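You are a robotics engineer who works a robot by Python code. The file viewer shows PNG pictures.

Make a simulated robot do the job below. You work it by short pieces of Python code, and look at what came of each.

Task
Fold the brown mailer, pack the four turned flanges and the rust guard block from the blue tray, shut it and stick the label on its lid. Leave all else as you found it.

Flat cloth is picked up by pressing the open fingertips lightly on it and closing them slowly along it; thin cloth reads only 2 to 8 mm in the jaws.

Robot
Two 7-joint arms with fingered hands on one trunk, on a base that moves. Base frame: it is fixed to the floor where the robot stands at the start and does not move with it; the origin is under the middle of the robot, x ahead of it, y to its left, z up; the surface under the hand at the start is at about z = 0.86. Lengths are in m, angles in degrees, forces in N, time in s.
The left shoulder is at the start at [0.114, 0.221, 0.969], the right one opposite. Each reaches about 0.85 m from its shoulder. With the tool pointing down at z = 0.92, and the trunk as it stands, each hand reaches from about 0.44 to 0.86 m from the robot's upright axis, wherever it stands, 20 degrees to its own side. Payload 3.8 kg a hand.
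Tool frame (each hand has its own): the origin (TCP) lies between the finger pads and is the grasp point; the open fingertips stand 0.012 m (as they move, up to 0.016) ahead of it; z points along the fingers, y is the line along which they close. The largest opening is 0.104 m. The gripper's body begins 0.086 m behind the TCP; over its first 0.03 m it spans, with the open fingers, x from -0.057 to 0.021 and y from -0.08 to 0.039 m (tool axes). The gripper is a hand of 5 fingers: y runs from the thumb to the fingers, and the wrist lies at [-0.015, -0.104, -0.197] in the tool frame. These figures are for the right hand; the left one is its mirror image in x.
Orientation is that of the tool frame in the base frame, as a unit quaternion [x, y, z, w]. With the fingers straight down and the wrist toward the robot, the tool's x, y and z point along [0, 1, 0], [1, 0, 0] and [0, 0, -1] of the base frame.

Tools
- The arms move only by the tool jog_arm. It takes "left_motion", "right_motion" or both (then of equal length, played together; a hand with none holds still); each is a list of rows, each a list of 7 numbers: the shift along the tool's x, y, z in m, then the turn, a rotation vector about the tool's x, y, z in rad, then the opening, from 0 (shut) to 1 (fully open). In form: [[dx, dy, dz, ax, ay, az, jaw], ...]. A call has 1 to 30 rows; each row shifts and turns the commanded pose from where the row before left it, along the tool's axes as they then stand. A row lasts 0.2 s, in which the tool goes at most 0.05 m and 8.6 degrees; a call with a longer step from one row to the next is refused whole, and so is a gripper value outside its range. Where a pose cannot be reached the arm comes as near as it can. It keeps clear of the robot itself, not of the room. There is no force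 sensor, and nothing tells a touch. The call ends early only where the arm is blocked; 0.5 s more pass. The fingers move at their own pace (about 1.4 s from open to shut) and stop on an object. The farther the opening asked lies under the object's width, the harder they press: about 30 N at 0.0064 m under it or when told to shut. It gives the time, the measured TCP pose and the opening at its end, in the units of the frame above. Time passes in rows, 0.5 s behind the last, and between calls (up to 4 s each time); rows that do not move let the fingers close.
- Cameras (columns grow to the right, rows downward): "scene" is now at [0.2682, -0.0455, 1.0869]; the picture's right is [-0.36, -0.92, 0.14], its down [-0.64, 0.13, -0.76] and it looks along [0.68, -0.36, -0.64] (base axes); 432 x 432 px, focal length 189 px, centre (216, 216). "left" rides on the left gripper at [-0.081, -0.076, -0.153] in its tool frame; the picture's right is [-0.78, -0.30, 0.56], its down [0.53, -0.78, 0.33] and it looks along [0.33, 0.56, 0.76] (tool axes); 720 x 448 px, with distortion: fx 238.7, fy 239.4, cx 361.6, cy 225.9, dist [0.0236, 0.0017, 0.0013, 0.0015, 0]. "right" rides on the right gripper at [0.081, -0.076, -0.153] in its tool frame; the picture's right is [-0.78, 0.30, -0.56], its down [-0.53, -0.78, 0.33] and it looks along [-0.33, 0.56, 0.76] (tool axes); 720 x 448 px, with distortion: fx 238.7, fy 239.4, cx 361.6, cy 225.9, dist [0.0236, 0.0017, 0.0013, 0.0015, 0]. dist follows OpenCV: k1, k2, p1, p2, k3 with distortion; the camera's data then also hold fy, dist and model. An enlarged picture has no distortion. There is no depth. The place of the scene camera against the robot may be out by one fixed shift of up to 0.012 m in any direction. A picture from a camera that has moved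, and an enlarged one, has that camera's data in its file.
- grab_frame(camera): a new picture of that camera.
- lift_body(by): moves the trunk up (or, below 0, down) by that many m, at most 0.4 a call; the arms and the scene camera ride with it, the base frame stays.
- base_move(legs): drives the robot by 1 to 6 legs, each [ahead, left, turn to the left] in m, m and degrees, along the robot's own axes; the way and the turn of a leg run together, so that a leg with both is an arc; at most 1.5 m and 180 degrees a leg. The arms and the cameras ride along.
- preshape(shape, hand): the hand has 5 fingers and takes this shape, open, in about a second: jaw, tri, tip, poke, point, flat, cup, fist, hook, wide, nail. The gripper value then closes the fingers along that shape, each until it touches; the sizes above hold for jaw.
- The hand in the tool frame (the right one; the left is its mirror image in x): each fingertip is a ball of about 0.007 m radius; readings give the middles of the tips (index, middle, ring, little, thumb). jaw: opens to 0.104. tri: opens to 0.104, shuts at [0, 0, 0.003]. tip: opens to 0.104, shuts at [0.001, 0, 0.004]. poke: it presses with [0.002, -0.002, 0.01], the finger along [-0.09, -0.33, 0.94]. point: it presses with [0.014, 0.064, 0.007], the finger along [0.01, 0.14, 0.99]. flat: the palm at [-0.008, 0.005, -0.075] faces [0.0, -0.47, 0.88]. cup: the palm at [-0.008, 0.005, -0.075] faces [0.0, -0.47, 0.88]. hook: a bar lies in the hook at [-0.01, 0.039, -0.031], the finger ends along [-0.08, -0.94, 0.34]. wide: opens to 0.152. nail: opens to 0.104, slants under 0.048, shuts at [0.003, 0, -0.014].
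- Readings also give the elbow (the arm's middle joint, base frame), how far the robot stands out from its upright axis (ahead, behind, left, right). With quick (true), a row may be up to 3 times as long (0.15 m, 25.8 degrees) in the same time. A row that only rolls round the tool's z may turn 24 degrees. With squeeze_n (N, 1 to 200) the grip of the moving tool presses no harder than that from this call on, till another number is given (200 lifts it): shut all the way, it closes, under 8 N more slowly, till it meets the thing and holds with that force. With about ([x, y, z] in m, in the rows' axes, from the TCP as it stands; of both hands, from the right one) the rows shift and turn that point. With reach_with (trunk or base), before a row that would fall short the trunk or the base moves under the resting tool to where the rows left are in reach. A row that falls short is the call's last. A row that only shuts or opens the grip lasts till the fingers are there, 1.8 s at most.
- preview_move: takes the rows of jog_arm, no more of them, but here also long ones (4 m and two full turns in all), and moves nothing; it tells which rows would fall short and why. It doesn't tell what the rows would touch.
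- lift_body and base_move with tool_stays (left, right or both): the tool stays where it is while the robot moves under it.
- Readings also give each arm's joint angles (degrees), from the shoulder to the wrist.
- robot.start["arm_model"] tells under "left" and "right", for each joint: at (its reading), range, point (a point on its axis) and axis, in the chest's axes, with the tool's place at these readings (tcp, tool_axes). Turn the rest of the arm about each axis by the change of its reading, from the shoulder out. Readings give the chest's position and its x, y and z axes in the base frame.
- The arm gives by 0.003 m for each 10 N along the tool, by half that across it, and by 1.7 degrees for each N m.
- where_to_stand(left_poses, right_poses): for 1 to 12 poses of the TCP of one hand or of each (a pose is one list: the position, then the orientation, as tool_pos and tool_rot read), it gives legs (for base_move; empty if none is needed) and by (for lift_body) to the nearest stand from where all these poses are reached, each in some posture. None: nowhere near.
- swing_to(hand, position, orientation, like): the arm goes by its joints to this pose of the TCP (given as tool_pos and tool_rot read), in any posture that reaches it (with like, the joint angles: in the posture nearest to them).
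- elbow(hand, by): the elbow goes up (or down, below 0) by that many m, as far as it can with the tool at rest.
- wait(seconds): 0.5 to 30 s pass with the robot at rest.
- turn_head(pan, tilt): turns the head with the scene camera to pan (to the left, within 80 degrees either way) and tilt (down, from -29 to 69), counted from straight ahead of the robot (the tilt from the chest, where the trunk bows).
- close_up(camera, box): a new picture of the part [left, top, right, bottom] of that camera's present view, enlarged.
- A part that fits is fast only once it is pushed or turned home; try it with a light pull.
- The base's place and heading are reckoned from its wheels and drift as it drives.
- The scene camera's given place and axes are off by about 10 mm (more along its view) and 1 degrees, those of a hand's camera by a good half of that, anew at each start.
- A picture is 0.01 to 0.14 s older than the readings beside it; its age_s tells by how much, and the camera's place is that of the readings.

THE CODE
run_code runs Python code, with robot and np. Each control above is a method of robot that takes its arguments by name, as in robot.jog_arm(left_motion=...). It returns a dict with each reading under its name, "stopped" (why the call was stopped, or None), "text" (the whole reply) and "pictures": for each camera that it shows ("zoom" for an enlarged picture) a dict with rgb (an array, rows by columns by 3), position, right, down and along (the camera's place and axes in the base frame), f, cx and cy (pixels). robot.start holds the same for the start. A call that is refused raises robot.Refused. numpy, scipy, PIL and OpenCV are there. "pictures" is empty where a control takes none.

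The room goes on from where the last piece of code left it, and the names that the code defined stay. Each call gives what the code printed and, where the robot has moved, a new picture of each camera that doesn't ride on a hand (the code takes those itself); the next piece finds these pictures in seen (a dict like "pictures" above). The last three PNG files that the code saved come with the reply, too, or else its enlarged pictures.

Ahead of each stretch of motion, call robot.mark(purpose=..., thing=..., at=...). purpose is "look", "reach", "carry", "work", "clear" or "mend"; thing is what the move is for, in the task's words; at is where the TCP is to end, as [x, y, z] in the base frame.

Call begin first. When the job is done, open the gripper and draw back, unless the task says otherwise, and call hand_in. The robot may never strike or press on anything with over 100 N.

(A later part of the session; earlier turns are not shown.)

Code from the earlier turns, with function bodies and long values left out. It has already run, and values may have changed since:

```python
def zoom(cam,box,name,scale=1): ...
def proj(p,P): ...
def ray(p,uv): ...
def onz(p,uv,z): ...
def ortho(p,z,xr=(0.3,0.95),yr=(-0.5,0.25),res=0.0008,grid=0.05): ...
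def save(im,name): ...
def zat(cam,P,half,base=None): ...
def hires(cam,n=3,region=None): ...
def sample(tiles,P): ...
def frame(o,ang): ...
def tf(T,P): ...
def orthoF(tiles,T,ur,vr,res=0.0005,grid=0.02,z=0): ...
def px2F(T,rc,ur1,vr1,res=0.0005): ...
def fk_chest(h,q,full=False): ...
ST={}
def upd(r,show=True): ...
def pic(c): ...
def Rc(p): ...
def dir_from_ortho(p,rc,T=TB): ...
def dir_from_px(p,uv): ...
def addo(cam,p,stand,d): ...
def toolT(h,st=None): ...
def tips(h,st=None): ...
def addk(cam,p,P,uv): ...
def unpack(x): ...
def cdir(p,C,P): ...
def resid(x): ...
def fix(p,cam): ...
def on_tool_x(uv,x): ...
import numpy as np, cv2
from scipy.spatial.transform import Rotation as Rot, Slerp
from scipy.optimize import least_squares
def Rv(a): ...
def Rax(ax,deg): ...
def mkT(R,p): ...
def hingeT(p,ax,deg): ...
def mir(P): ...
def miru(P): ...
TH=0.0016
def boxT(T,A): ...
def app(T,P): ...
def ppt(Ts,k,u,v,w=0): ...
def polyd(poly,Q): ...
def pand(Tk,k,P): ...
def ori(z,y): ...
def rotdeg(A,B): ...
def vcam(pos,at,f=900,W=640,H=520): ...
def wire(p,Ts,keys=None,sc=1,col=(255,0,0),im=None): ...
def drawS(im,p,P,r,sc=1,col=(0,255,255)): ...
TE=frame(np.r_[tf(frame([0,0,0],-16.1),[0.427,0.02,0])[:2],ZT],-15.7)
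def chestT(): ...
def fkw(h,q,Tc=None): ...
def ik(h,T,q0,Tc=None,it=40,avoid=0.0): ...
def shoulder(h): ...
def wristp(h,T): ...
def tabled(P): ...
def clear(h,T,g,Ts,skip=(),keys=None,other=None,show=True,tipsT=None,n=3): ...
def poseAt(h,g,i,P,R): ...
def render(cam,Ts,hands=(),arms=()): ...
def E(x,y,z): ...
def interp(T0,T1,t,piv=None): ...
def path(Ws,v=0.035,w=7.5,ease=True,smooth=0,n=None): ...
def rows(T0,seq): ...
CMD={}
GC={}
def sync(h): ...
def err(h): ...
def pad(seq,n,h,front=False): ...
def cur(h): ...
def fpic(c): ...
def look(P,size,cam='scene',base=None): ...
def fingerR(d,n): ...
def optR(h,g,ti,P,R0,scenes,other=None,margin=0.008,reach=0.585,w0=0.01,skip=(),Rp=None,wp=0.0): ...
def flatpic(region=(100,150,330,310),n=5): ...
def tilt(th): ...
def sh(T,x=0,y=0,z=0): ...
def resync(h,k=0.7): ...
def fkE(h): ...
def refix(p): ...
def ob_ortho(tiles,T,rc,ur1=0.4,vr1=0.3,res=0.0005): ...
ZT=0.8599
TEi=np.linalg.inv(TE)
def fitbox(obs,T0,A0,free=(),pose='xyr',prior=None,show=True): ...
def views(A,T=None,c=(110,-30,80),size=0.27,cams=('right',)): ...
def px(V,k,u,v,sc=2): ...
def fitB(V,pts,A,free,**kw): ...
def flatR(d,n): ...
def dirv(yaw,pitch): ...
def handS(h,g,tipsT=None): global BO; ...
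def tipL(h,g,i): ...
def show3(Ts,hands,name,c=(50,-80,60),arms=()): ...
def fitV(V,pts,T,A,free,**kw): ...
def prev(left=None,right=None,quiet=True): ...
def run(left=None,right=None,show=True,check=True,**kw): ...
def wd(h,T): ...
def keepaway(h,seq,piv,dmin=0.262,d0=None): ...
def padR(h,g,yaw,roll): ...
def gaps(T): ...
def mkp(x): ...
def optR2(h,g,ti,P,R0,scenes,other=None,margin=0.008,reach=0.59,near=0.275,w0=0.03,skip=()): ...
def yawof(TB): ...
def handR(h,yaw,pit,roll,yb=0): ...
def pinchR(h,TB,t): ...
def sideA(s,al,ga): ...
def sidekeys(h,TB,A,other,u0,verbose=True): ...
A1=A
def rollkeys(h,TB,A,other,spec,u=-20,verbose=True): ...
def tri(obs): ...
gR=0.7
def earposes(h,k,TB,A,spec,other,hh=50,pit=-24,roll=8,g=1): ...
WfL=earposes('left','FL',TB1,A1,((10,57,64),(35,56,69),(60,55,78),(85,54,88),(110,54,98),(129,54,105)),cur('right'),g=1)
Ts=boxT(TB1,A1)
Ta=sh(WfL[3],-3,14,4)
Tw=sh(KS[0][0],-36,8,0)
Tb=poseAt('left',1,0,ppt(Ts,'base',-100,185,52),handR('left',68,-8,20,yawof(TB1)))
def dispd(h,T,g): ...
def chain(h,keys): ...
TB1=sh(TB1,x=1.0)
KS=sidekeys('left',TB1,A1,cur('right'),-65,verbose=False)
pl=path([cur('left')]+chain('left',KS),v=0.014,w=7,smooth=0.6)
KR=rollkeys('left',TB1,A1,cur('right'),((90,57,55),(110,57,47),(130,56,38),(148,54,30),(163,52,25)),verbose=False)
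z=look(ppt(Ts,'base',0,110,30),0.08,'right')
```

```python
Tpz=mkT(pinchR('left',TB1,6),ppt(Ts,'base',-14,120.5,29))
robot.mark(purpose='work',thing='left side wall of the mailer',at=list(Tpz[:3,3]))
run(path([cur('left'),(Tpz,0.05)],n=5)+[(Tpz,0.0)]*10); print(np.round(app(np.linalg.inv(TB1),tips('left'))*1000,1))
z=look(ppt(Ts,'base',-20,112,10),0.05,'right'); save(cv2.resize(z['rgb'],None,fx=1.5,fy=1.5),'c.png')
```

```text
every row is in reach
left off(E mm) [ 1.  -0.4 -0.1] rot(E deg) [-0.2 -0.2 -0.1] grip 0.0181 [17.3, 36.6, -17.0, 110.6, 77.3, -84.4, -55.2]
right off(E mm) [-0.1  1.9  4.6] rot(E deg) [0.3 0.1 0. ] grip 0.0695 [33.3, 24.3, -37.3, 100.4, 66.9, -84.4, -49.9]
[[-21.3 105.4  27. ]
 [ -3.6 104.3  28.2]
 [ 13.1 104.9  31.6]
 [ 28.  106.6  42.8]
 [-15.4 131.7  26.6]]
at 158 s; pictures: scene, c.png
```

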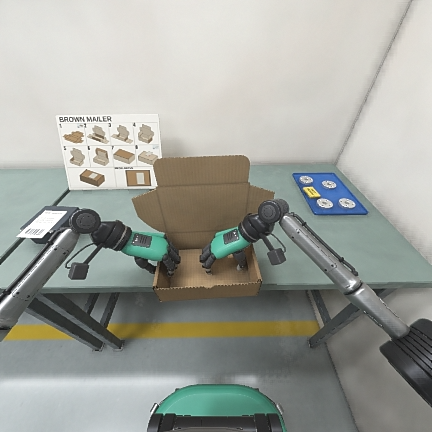

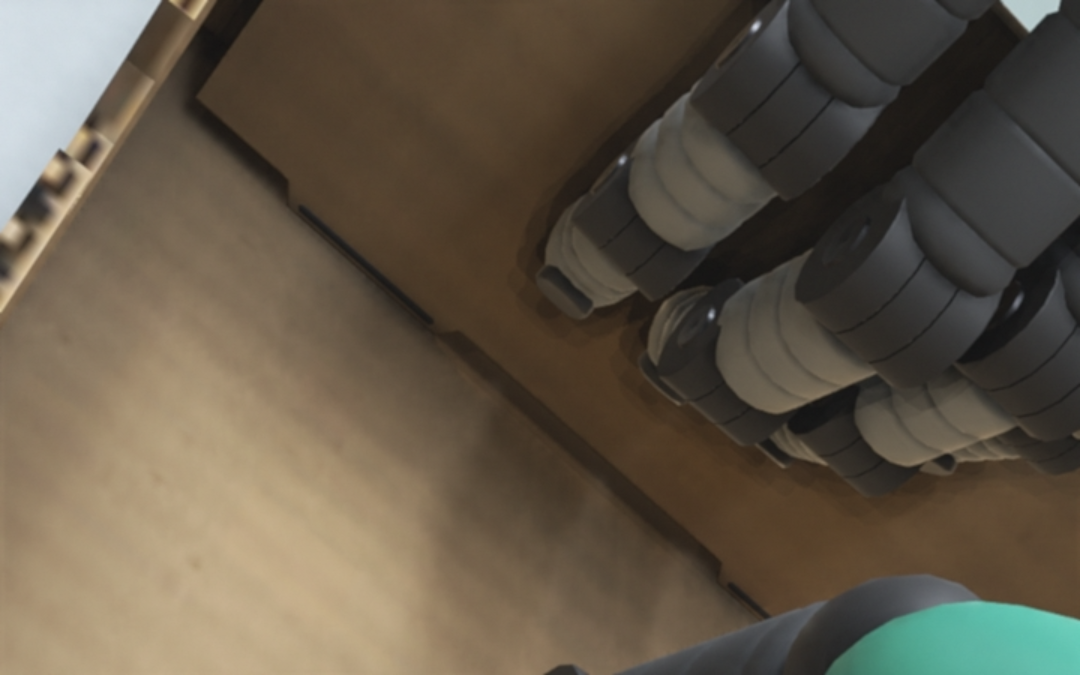

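```python
run([(Tpz,0.0)]*4,check=False); print(np.round(app(np.linalg.inv(TB1),tips('left'))*1000,1))
z=look(ppt(Ts,'base',-20,112,10),0.05,'right'); save(cv2.resize(z['rgb'],None,fx=1.5,fy=1.5),'c.png')
z=look(ppt(Ts,'base',-78,118,60),0.03,'scene'); save(cv2.resize(z['rgb'],None,fx=2,fy=2),'b.png')
```

```text
left off(E mm) [ 0.2  0.5 -0. ] rot(E deg) [-0.1 -0.1  0. ] grip 0.0165 [17.3, 36.6, -17.0, 110.6, 77.3, -84.5, -55.2]
right off(E mm) [-0.1  1.9  4.6] rot(E deg) [0.3 0.1 0. ] grip 0.0695 [33.2, 24.4, -37.2, 100.4, 66.9, -84.4, -50.0]
[[-20.7 107.1  27.2]
 [ -3.4 107.1  28.6]
 [ 12.2 107.6  31.7]
 [ 28.6 108.1  43.1]
 [-15.9 132.3  27.3]]
at 159 s; pictures: scene, c.png, b.png
```

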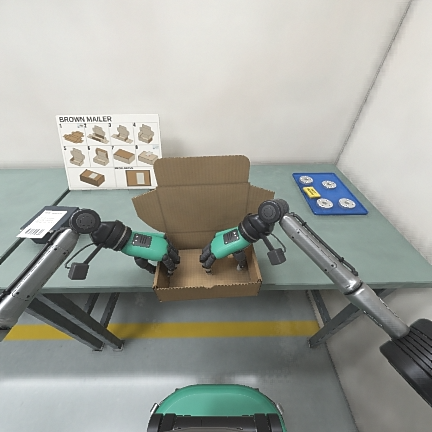

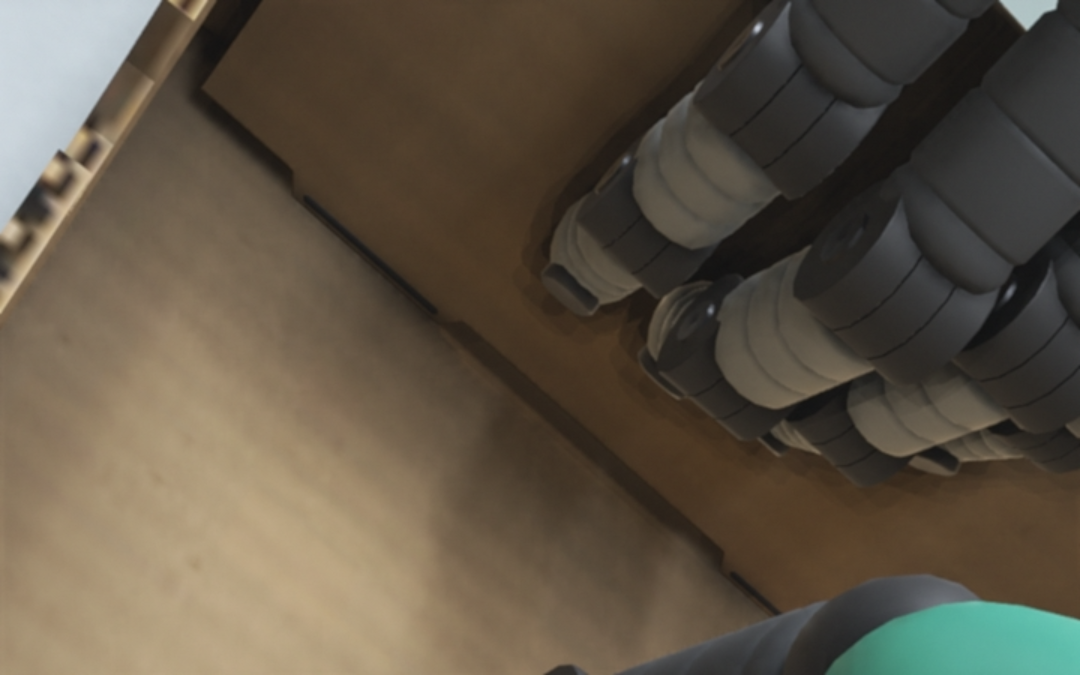

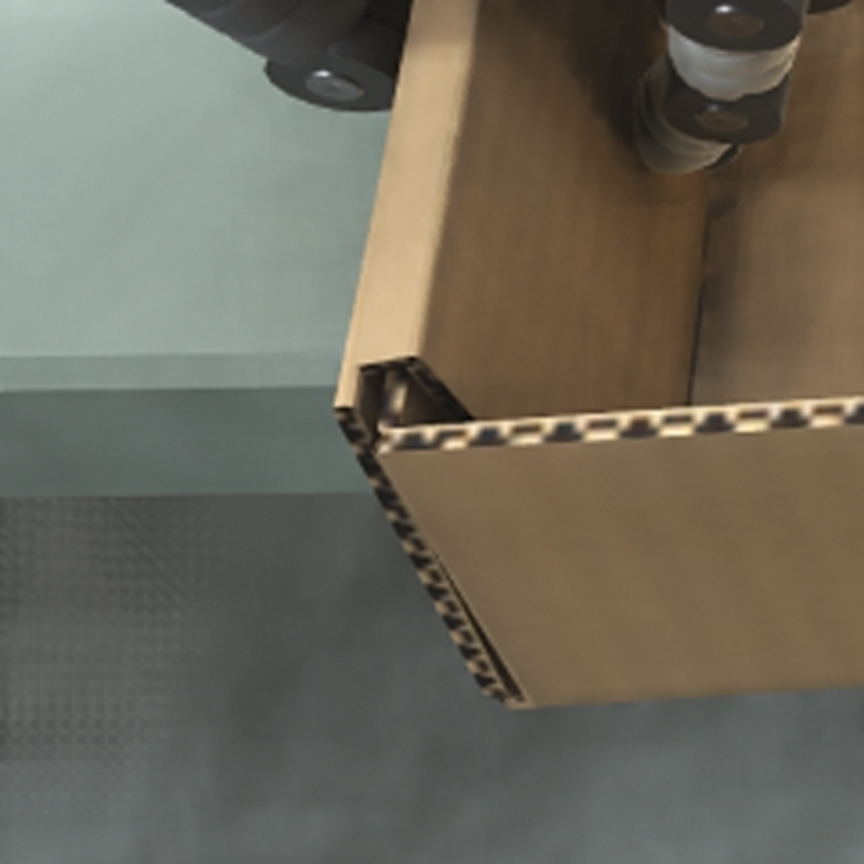

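```python
Tp2=sh(Tpz,y=3)
run([(sh(Tpz,y=1.5),0.0)]+[(Tp2,0.0)]*5,check=False); print(np.round(app(np.linalg.inv(TB1),tips('left'))*1000,1))
z=look(ppt(Ts,'base',-20,112,10),0.05,'right'); save(cv2.resize(z['rgb'],None,fx=1.5,fy=1.5),'c.png')
```

```text
left off(E mm) [ 1.9 -1.   0.4] rot(E deg) [-0.   0.1 -0.3] grip 0.0121 [17.5, 36.8, -17.0, 110.2, 77.7, -84.9, -55.6]
right off(E mm) [0.3 1.8 4.6] rot(E deg) [ 0.5 -0.   0. ] grip 0.0695 [33.2, 24.4, -37.2, 100.4, 66.8, -84.3, -49.9]
[[-13.5 111.2  26.6]
 [ -2.3 110.1  29.5]
 [ 13.4 109.5  32.2]
 [ 30.1 111.2  43.8]
 [-12.7 129.8  28.1]]
at 161 s; pictures: scene, c.png
```

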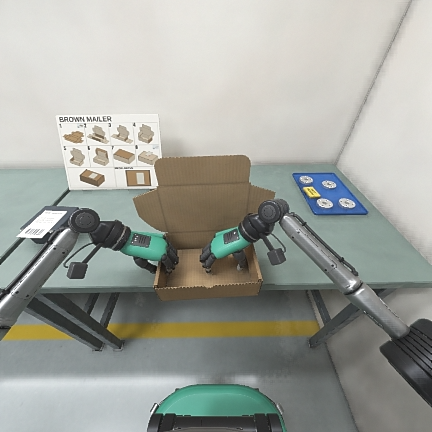

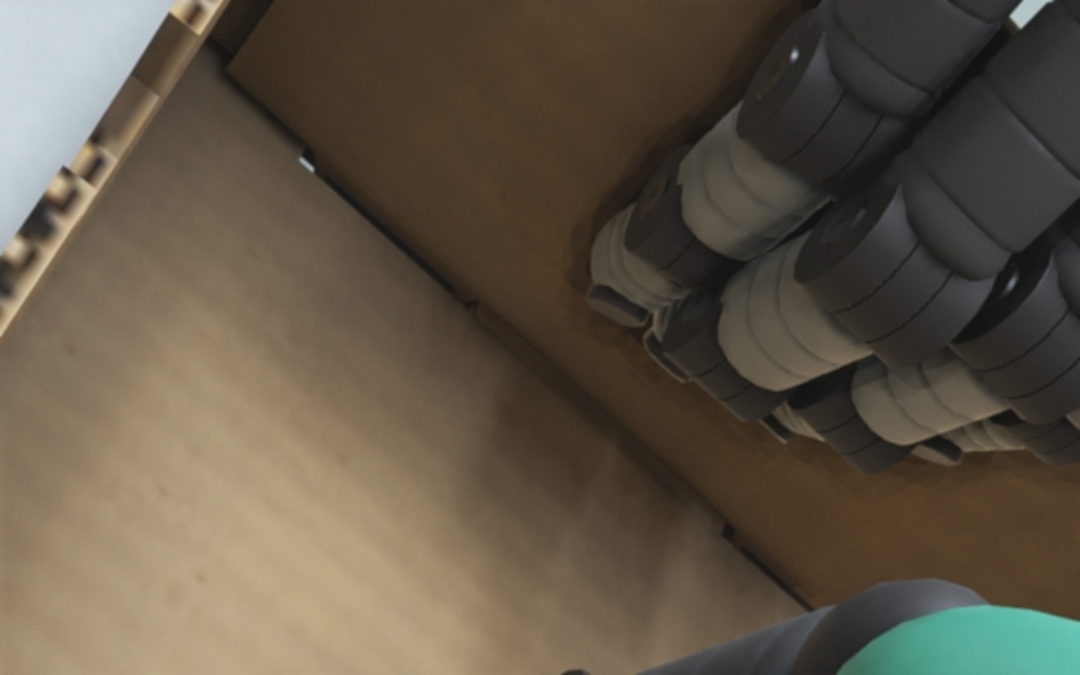

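```python
run([(sh(Tpz,y=2,z=-1.5),0.0),(sh(Tpz,y=1,z=-2.5),0.0),(sh(Tpz,y=1,z=-2.5),0.0)],check=False)
A1.update(sideA('L',90,180))
zt2=fix(robot.close_up(camera='scene',box=[285,155,375,245])['pictures']['zoom'],'scene')
save(orthoF([zt2],TE,(0.2,0.56),(-0.62,-0.26),res=0.0004,z=0.016),'a.png')
z=look(ppt(Ts,'base',-20,112,10),0.05,'right'); save(cv2.resize(z['rgb'],None,fx=1.5,fy=1.5),'c.png')
```

```text
left off(E mm) [-0.5  0.8  3. ] rot(E deg) [ 0.  -0.1 -0.4] grip 0.0116 [17.4, 36.7, -17.1, 110.3, 77.4, -84.7, -55.6]
right off(E mm) [0.3 1.9 4.6] rot(E deg) [ 0.5 -0.   0. ] grip 0.0696 [33.2, 24.4, -37.2, 100.4, 66.8, -84.3, -49.9]
at 161 s; pictures: scene, a.png, c.png
```

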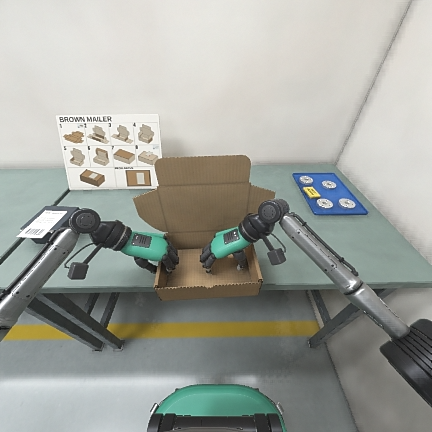

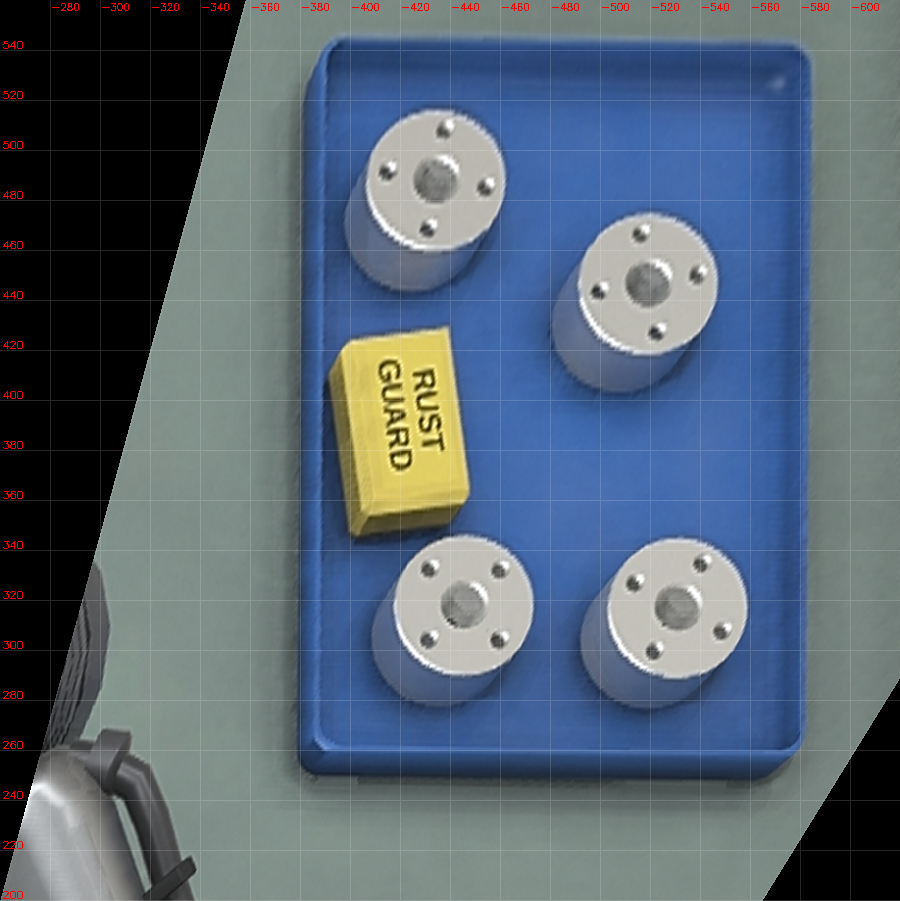

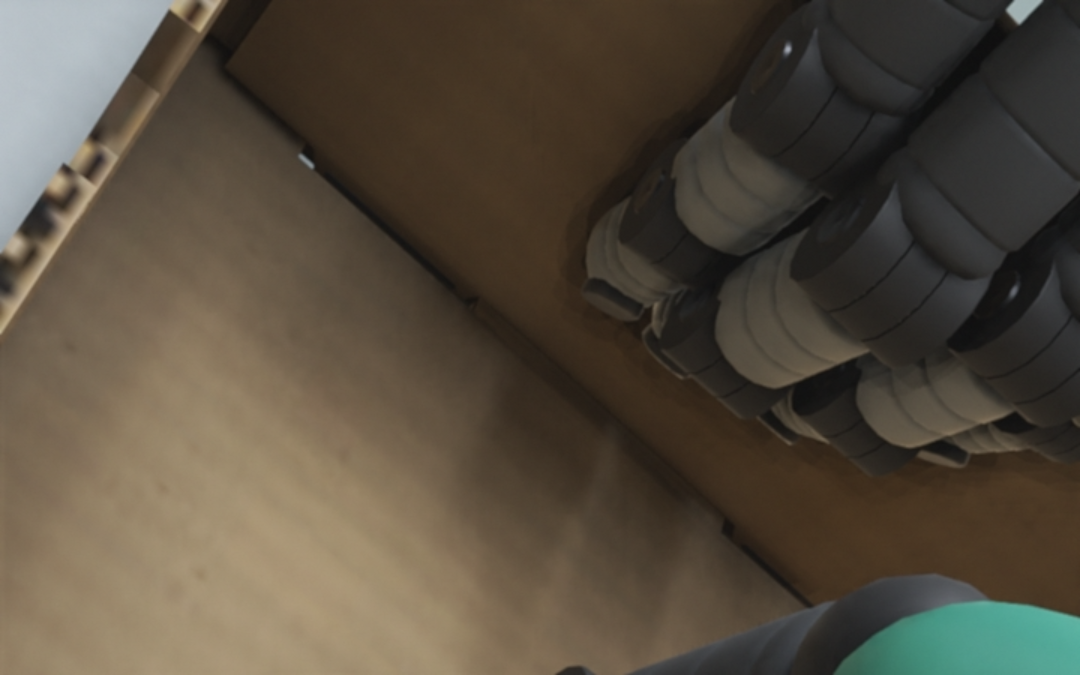

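```python
pL=fpic('left'); pR=fpic('right')
save(cv2.resize(pL['rgb'],None,fx=1.5,fy=1.5),'a.png'); save(cv2.resize(pR['rgb'],None,fx=1.5,fy=1.5),'b.png')
FL_=[(318,-446),(317,-531),(447,-519),(488,-434)]
def p7(T): return [float(x) for x in np.r_[T[:3,3],Rot.from_matrix(T[:3,:3]).as_quat()]]
poses=[p7(mkT(ori([0,0,-1],dirv(0,0)),E(x,y,14))) for x,y in FL_]+[p7(mkT(ori([0,0,-1],dirv(60,0)),E(x,y,16))) for x,y in ((70,60),(130,-60))]
print(robot.where_to_stand(right_poses=poses)['text']); print(ST['stands out'],ST['robot x, y, heading'])
```

```text
legs: [[0.15, -0.15, 0.0], [0.0, 0.0, 15.0]]
by: -0.1
[0.491, 0.381, 0.466, 0.401] [0.0488, -0.0128, -16.1]
at 161 s; pictures: scene, a.png, b.png
```

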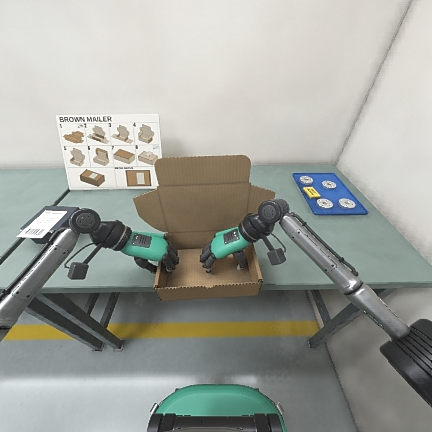

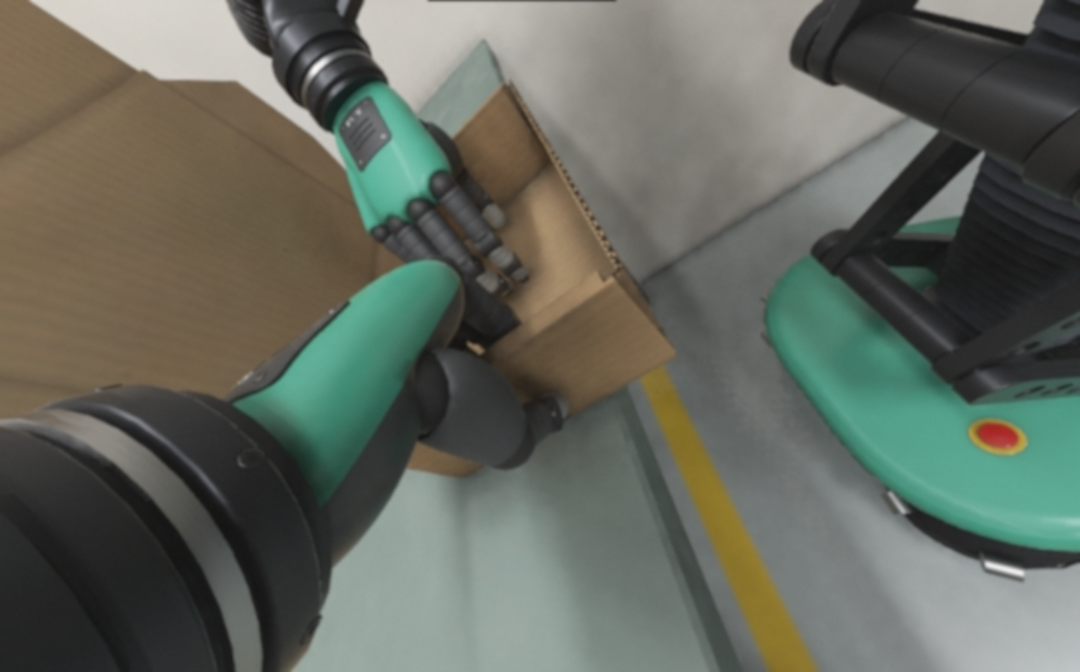

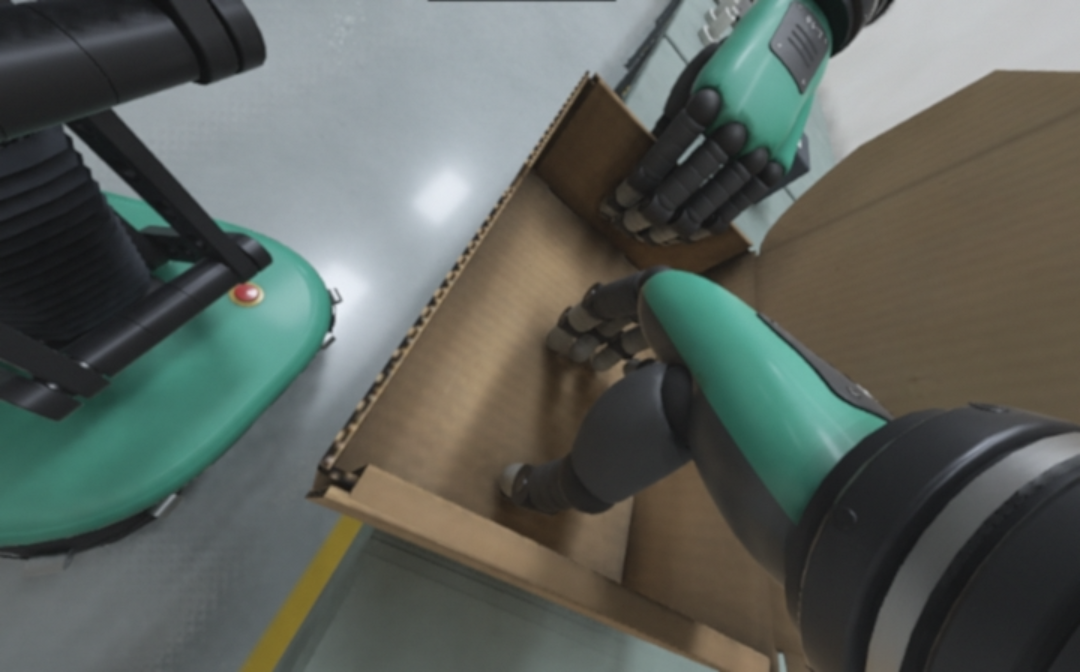

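```python
rx,ry,rh=ST['robot x, y, heading']; TR=frame([rx,ry,0],rh)
def sym(uvL,uvR):
    def f(x):
        return np.r_[proj(pL,app(TR,[x[0],-x[1],x[2]]))-np.array(uvL)/1.5,proj(pR,app(TR,[x[0],x[1],x[2]]))-np.array(uvR)/1.5]
    s=least_squares(f,[0.15,0.1,0.7]); return s.x,s.fun
print(sym((815,45),(240,35))); print(sym((828,250),(252,255))); print(sym((768,315),(333,320)))
print(app(np.linalg.inv(TR),TE[:3,3]))
```

```text
(array([0.1202, 0.1232, 0.7791]), array([ 0.1267, -2.6024, -0.0013,  2.1741]))
(array([0.1201, 0.1135, 0.482 ]), array([ 0.7613, -1.4548,  0.6149,  1.4528]))
(array([0.1864, 0.2318, 0.1501]), array([-0.3366,  0.4215, -0.2935, -0.4535]))
[0.3766 0.0188 0.8599]
at 161 s; pictures: none, as the robot has not moved
```

```python
S6=fpic('scene')
im=orthoF([S6],TE,(-0.5,0.6),(-1.0,0.8),res=0.002,grid=0.1,z=-ZT); save(im,'a.png')
z=robot.close_up(camera='scene',box=[60,260,400,432])['pictures']['zoom']; save(cv2.resize(z['rgb'],None,fx=2.4,fy=2.4),'b.png')
```

```text
at 161 s; pictures: a.png, b.png
```

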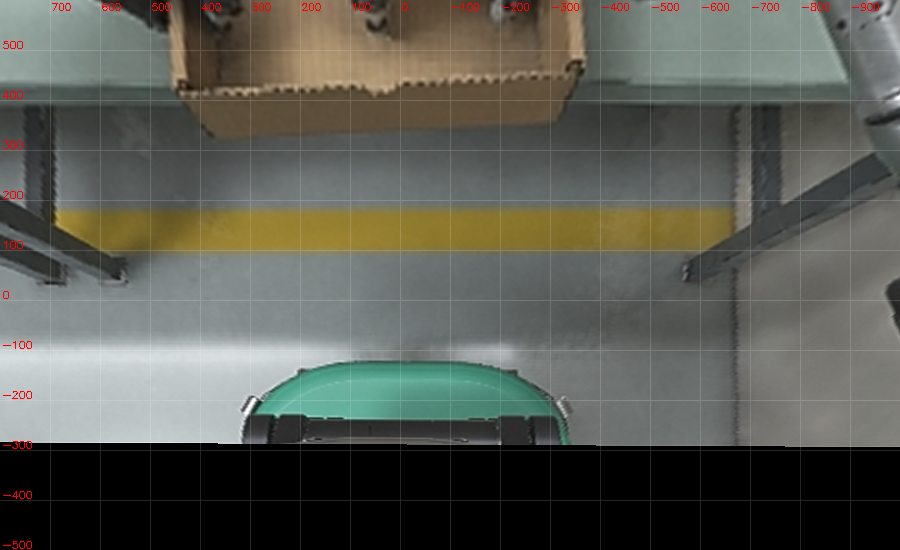

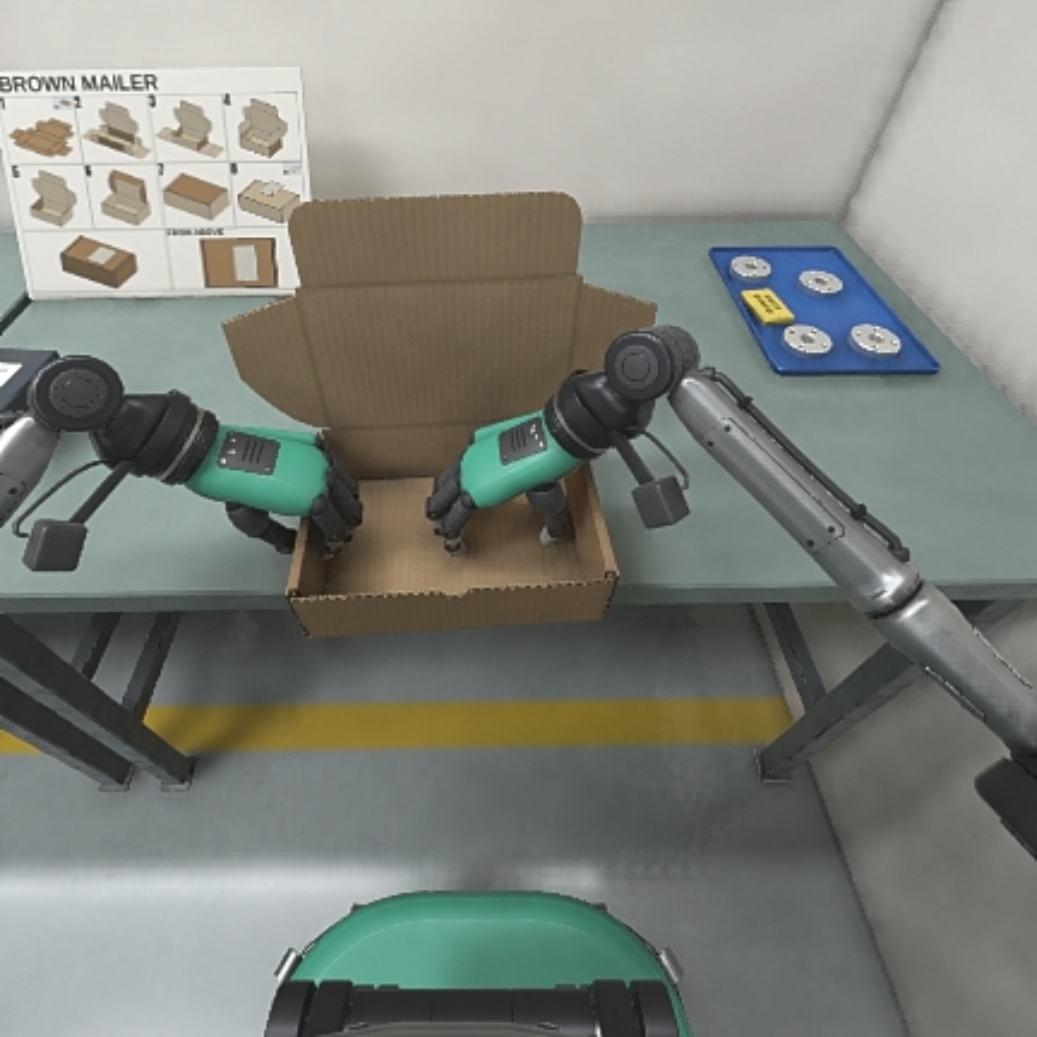

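```python
Ts=boxT(TB1,A1)
Rg=ori([0,0,-1],dirv(-40,0))
Th1=mkT(Rg,E(318-140,-446,185))
R1=sh(CMD['right'],z=105); R2=mkT(ori([0,0,-1],dirv(50,0)),E(30,-230,150)); R3=mkT(ori([0,0,-1],dirv(0,0)),E(90,-370,175))
pr=path([cur('right'),(R1,gR),(R2,gR),(R3,gR),(Th1,gR)],v=0.04,w=8,smooth=1.2)
print([(clear('right',T,g,Ts,n=1),round(float(wd('right',T)),2),int(app(TEi,wristp('right',T))[1]*1000)) for T,g in pr])
prev([(sh(Tpz,y=1,z=1),0.0)],pr)
```

```text
[('iR/th1 16;', 0.44, -152), ('iR/th2 18;', 0.43, -152), ('sR/thT 19;', 0.42, -161), ('sR/thT 29;', 0.4, -182), ('oR/thT 44;', 0.38, -211), ('lid/litT 45;', 0.37, -242), ('DR/litT 46;', 0.35, -271), ('DR/litT 48;', 0.34, -297), ('DR/litT 65;', 0.34, -318), ('DR/mid1 71;', 0.34, -334), ('DR/mid1 86;', 0.34, -346), ('DR/idxT 103;', 0.34, -356), ('DR/idx2 123;', 0.35, -366), ('DR/idx2 147;', 0.35, -374), ('table/midT 162;', 0.36, -380), ('table/midT 165;', 0.38, -384), ('table/midT 167;', 0.39, -385), ('table/midT 169;', 0.41, -386), ('table/midT 171;', 0.43, -387), ('table/midT 173;', 0.45, -389), ('table/midT 174;', 0.46, -390)]
every row is in reach
at 161 s; pictures: scene
```

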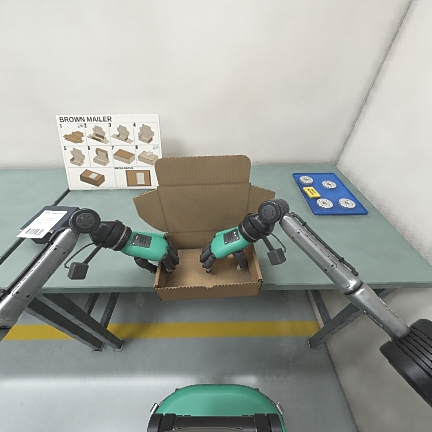

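```python
robot.mark(purpose='reach',thing='first flange',at=list(E(318,-446,14)))
run([(sh(Tpz,y=1,z=0.7),0.0)],pr,check=False)
robot.mark(purpose='carry',thing='folded mailer',at=list(sh(Tpz,x=140)[:3,3]))
T0l=toolT('left')
r=upd(robot.base_move(legs=[[0.14,0,0]])); print(ST['robot x, y, heading'],ST['stands out'],ST['right_elbow'])
for h in('left','right'): sync(h)
TB3=toolT('left')@np.linalg.inv(T0l)@TB1; TB3=TE@frame(np.r_[app(TEi,TB3[:3,3])[:2],TH],yawof(TB3))
V=views(A1,T=TB3,c=(190,0,70),size=0.24,cams=('right',))
```

```text
left off(E mm) [ 1.6 -0.3 -0. ] rot(E deg) [0.1 0.1 0. ] grip 0.0063 [17.5, 36.7, -17.0, 110.6, 77.3, -84.6, -54.9]
right off(E mm) [ 2.2  0.2 -2.5] rot(E deg) [0.3 0.4 0.1] grip 0.0721 [44.2, 43.5, -11.9, 94.4, 22.5, -99.3, 42.5]
left [0.5996, -0.0301, 0.8908] [0.993, -0.109, -0.006, 0.051] 0.0063 [17.5, 36.7, -17.0, 110.6, 77.4, -84.7, -54.9]
right [0.6007, -0.615, 1.0414] [0.955, 0.296, -0.001, -0.003] 0.0721 [44.0, 43.6, -11.8, 94.7, 22.6, -99.2, 42.5]
[0.1791, -0.0529, -16.1] [0.615, 0.377, 0.466, 0.496] [0.2486, -0.5066, 1.0705]
at 168 s; pictures: scene, a.png, b.png
```

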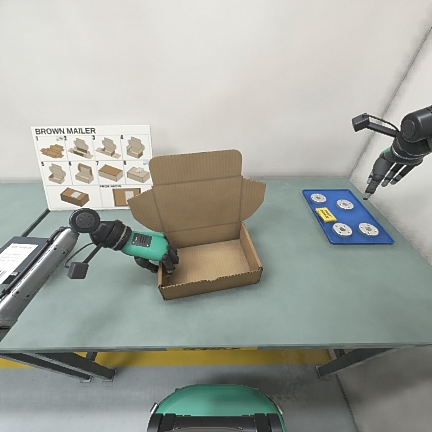

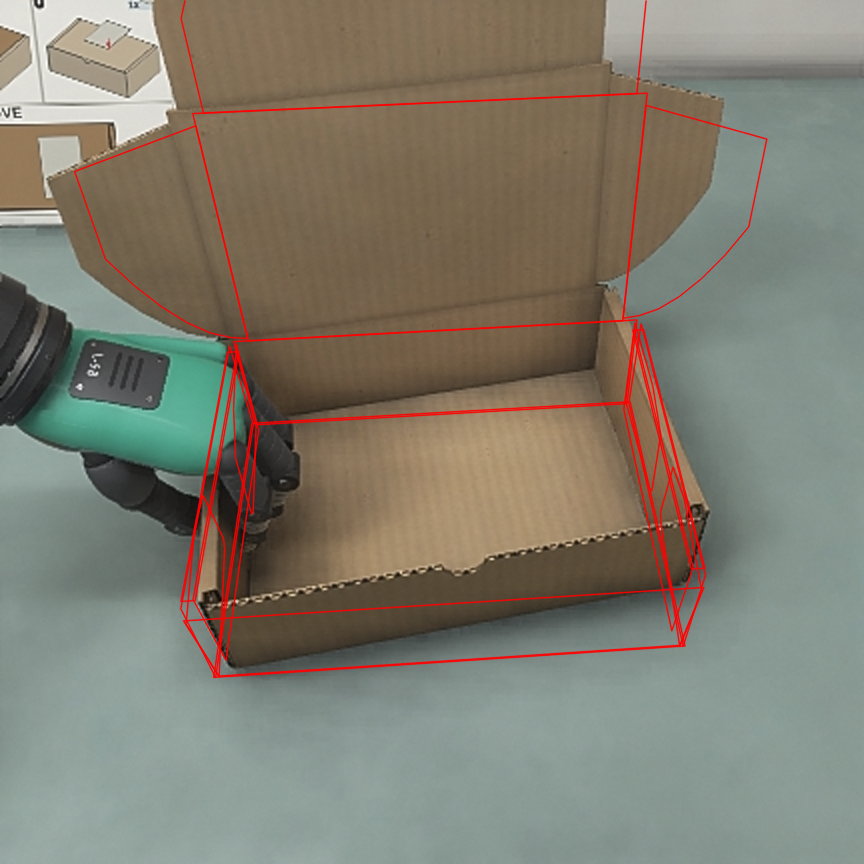

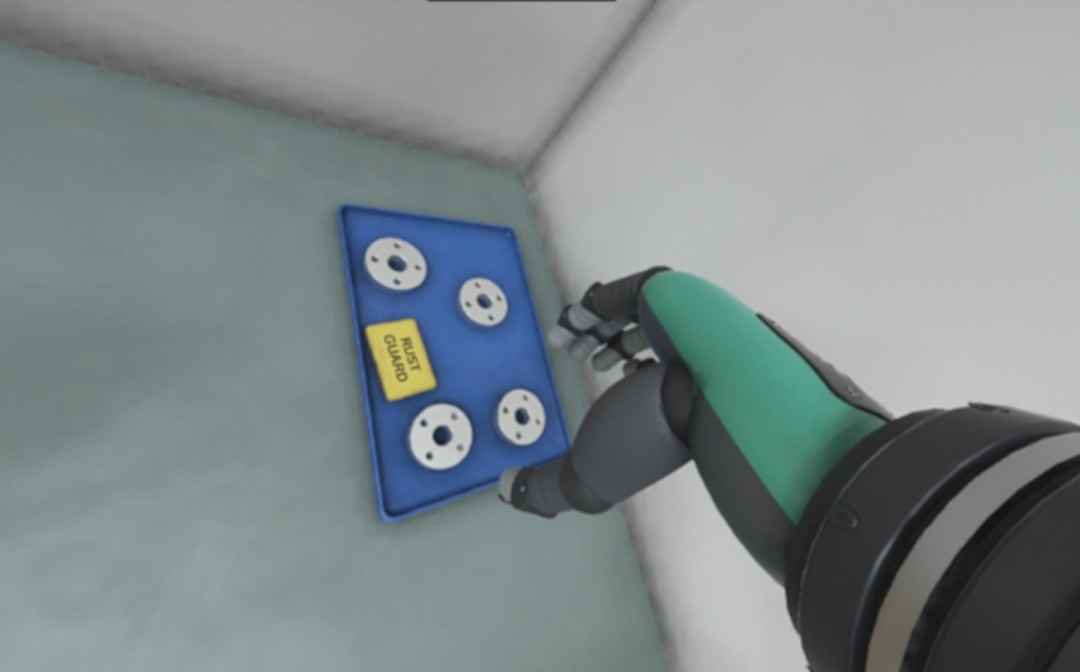

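```python
T,A=fitV(V,[('scene',(611,62),('lid',308.5,-112)),('scene',(167,111),('lid',308.5,112)),('scene',(723,99),('DR',278.5,-178)),('scene',(47,179),('DL',278.5,178)),('scene',(700,518),('F',-154,-120.8)),('scene',(206,607),('F',-154,120.8)),('scene',(232,666),('base',-82,122,-2)),('scene',(688,582),('base',-82,-122,-2)),('scene',(609,285),('B',155,-120.8))],TB3,A1,('B','F','lid'))
TB3=T; A1=A
TRt=[fix(t,'right') for t in hires('right',3,(200,120,420,360))]
save(orthoF(TRt,TE,(0.2,0.56),(-0.62,-0.26),res=0.0004,z=0.016),'a.png')
zt3=fix(robot.close_up(camera='scene',box=[295,170,400,275])['pictures']['zoom'],'scene')
save(orthoF([zt3],TE,(0.2,0.56),(-0.62,-0.26),res=0.0004,z=0.016),'b.png')
```

```text
box E [199.3  -1.4   1.6] rpy [ 0.   0.  10.1] {'B': 89.4, 'BR': 88.8, 'F': 85.4, 'FR': 86.9, 'oR': 90.0, 'sR': 90.0, 'iR': 90.0, 'BL': 96.0, 'FL': 85.0, 'oL': 90.0, 'sL': 90.0, 'iL': 90.0, 'lid': -4.1} res mm [0.9 1.  0.7 0.8 1.2 0.6 2.  3.6 0.4]
at 168 s; pictures: a.png, b.png
```

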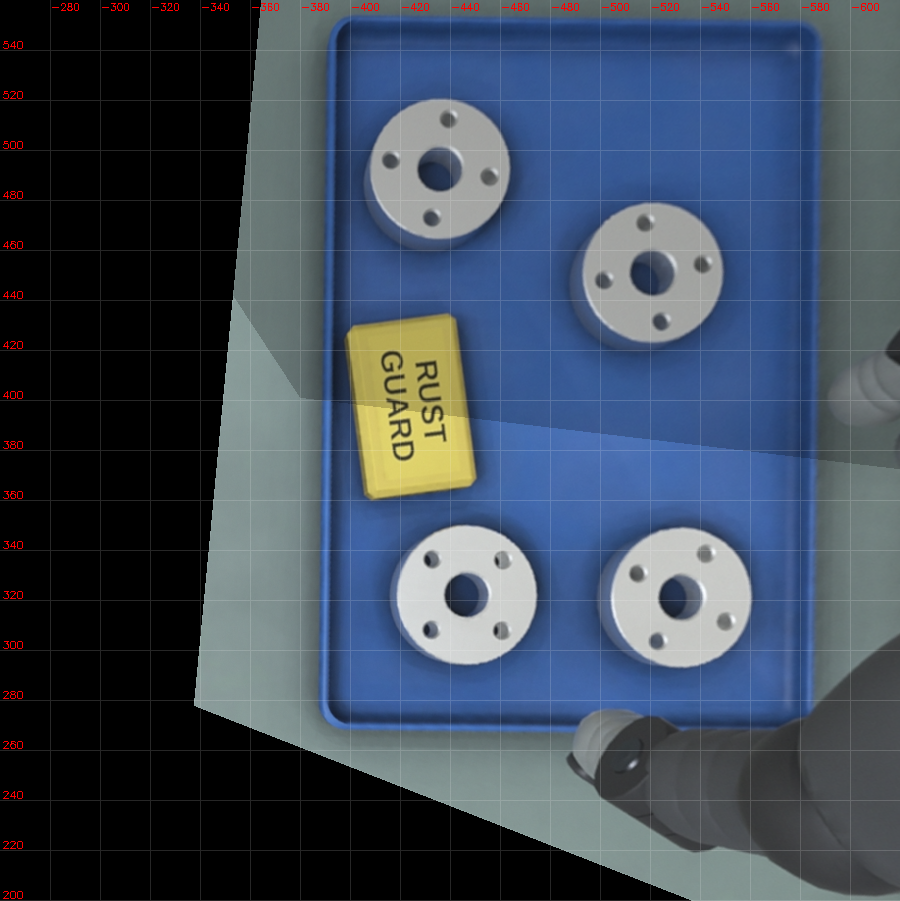

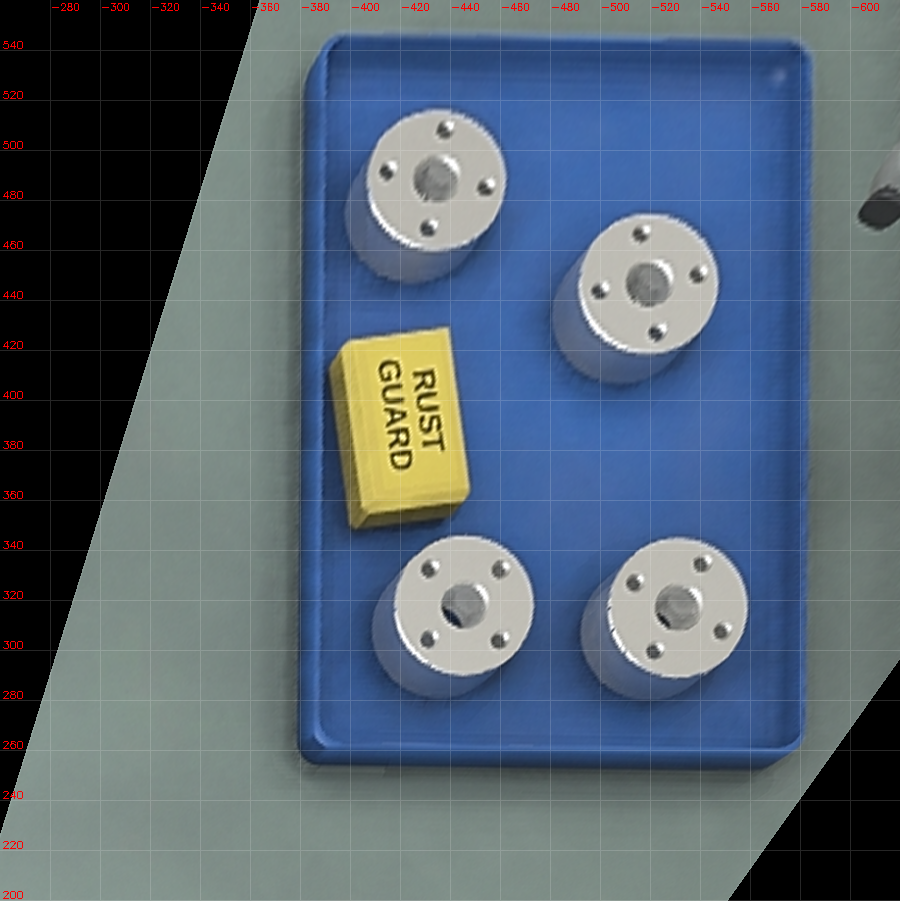

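```python
Pv=CMD['left'][:3,3].copy()
Trot=mkT(np.eye(3),Pv)@mkT(Rax([0,0,1],-9.5),[0,0,0])@mkT(np.eye(3),-Pv)
Tl=sh(Trot@CMD['left'],x=8)
robot.mark(purpose='carry',thing='folded mailer',at=list(Tl[:3,3]))
run(path([cur('left'),(Tl,0.0)],w=2.5))
TB4=sh(Trot@TB3,x=8); Ts=boxT(TB4,A1)
Tup=sh(Tl,z=75); Tpark=sh(Tl,-30,110,185)
Topen=mkT(TB4[:3,:3]@TB1[:3,:3].T@pinchR('left',TB1,6),Tl[:3,3])
pl=[(Tl,0.15),(Tl,0.3)]+path([(Tl,0.3),(Tup,0.35),(Tpark,0.5)],v=0.035,smooth=0.8)
print([clear('left',T,g,Ts,n=1) for T,g in pl])
robot.mark(purpose='clear',thing='folded mailer',at=list(Tpark[:3,3]))
run(pl)
V=views(A1,T=TB4,c=(190,0,70),size=0.24,cams=())
save(cv2.resize(look(ppt(Ts,'base',0,0,30),0.15)['rgb'],None,fx=2,fy=2),'b.png')
```

```text
every row is in reach
left off(E mm) [-0.7 -0.5 -0.4] rot(E deg) [-0.1  0.2  0.1] grip 0.0064 [23.8, 35.1, -20.5, 103.9, 81.0, -90.3, -63.2]
right off(E mm) [-0.4  0.6  0.9] rot(E deg) [0. 0. 0.] grip 0.0721 [44.0, 43.6, -11.8, 94.7, 22.6, -99.2, 42.5]
['iL/idxT -0;', 'iL/idxT 7;', 'iL/idxT 8;', 'sL/idxT 9;', 'sL/idxT 26;', 'oL/midT 49;', 'DL/lit0 74;', 'DL/lit2 83;', 'DL/litT 94;', 'DL/litT 102;']
every row is in reach
left off(E mm) [ 1.1 -0.9 -1. ] rot(E deg) [-0.2 -0.   0.1] grip 0.0508 [34.2, 57.8, -8.0, 110.6, 110.8, -101.1, -54.3]
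right off(E mm) [-0.3  0.8  0.9] rot(E deg) [0. 0. 0.] grip 0.0721 [44.0, 43.6, -11.8, 94.7, 22.6, -99.2, 42.5]
at 173 s; pictures: scene, a.png, b.png
```

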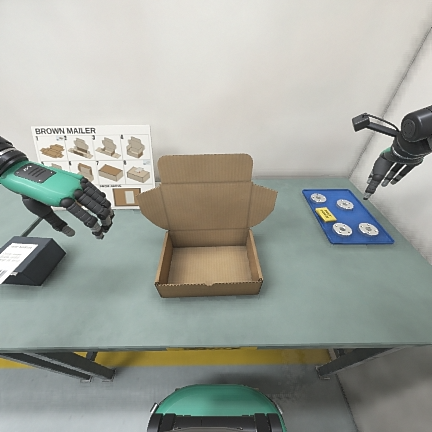

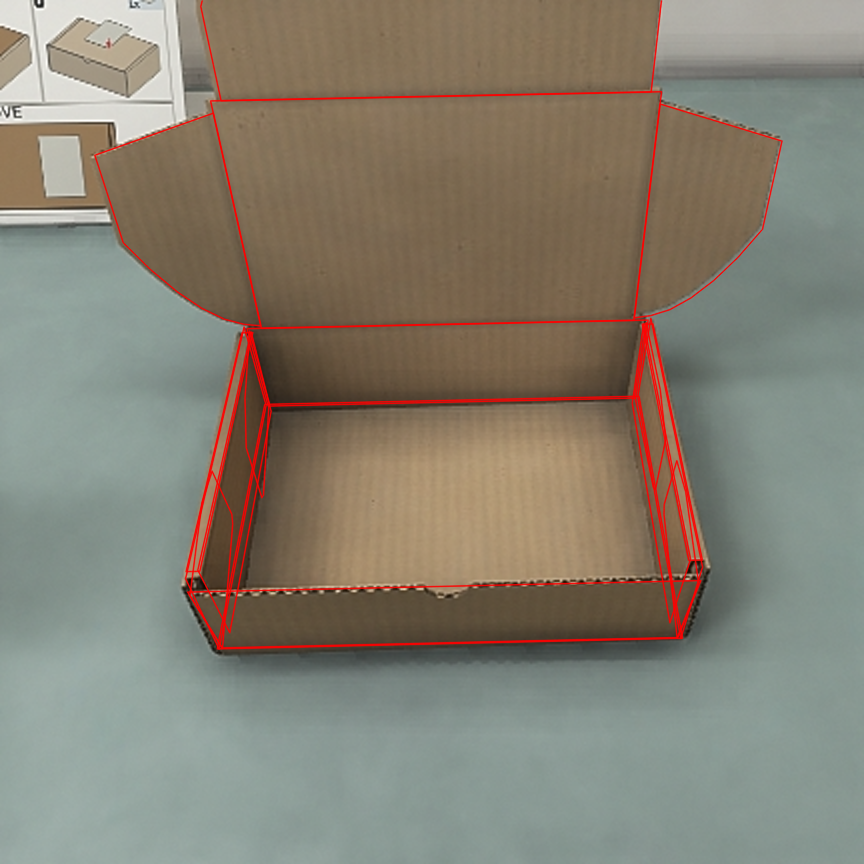

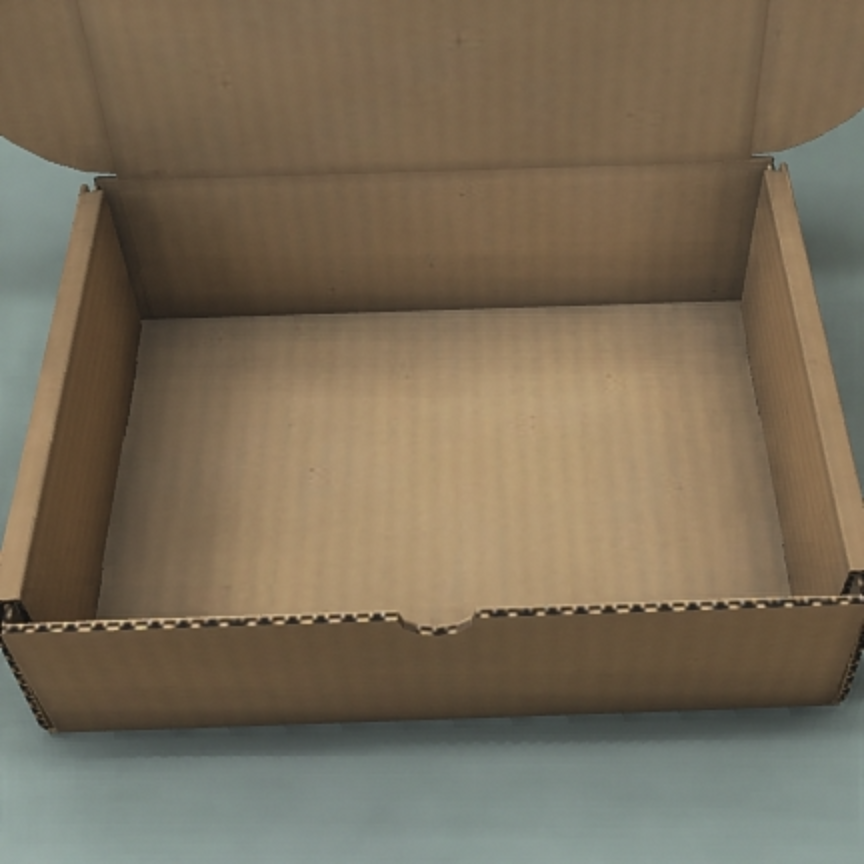

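```python
T,A=fitV(V,[('scene',(661,88),('lid',308.5,-112)),('scene',(207,100),('lid',308.5,112)),('scene',(780,139),('DR',278.5,-178)),('scene',(93,156),('DL',278.5,178)),('scene',(701,577),('F',-154,-120.8)),('scene',(190,592),('F',-154,120.8)),('scene',(220,652),('base',-82,122,-2)),('scene',(684,638),('base',-82,-122,-2)),('scene',(650,315),('B',155,-120.8)),('scene',(243,327),('B',155,120.8))],TB4,dict(A1,B=87,lid=-2),('B','F','lid'))
TB4=T; A1=A; A1.update(BL=90,FL=90,BR=90,FR=90)
robot.mark(purpose='reach',thing='first flange',at=list(E(320,-446,14)))
r=upd(robot.lift_body(by=-0.10)); print(ST['chest position'],ST['chest axes'],ST['stands out'],ST['right_elbow'])
r=upd(robot.preshape(shape='tri',hand='right'),False); GC['right']=1.0
for h in('left','right'): sync(h); print(np.round(app(TEi,CMD[h][:3,3])*1000),np.round(app(TEi,shoulder(h))*1000))
print(ST['right_fingertips'],ST['right_grip_width'])
p=fpic('right'); save(cv2.resize(p['rgb'],None,fx=1.5,fy=1.5),'a.png')
```

```text
box E [188.4  -7.    1.6] rpy [0.  0.  1.1] {'B': 88.9, 'BR': 88.8, 'F': 85.1, 'FR': 86.9, 'oR': 90.0, 'sR': 90.0, 'iR': 90.0, 'BL': 96.0, 'FL': 85.0, 'oL': 90.0, 'sL': 90.0, 'iL': 90.0, 'lid': -3.1} res mm [1.2 1.5 0.5 0.2 0.6 0.2 0.7 1.3 2.2 2. ]
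left [0.6083, 0.0827, 0.9778] [0.98, -0.19, -0.009, 0.051] 0.0509 [32.9, 57.9, 1.6, 117.2, 112.5, -102.9, -50.9]
right [0.5993, -0.614, 0.945] [0.955, 0.296, 0.002, -0.002] 0.0721 [44.1, 37.5, -0.3, 102.6, 15.7, -105.3, 35.9]
[0.2025, -0.0571, 1.119] [[0.9451, -0.2713, -0.182], [0.276, 0.9612, 0.0], [0.1749, -0.0503, 0.9833]] [0.614, 0.377, 0.546, 0.497] [0.276, -0.4926, 0.9333]
[137. 227. 117.] [-176.  204.  252.]
[ 317. -446.   82.] [-179. -238.  252.]
[[0.0078, 0.0575, 0.0031], [-0.0092, 0.0583, 0.0037], [-0.0252, -0.006, -0.0534], [-0.0371, -0.0094, -0.0579], [-0.0011, -0.0594, 0.0017]] 0.0978
at 176 s; pictures: scene, a.png
```

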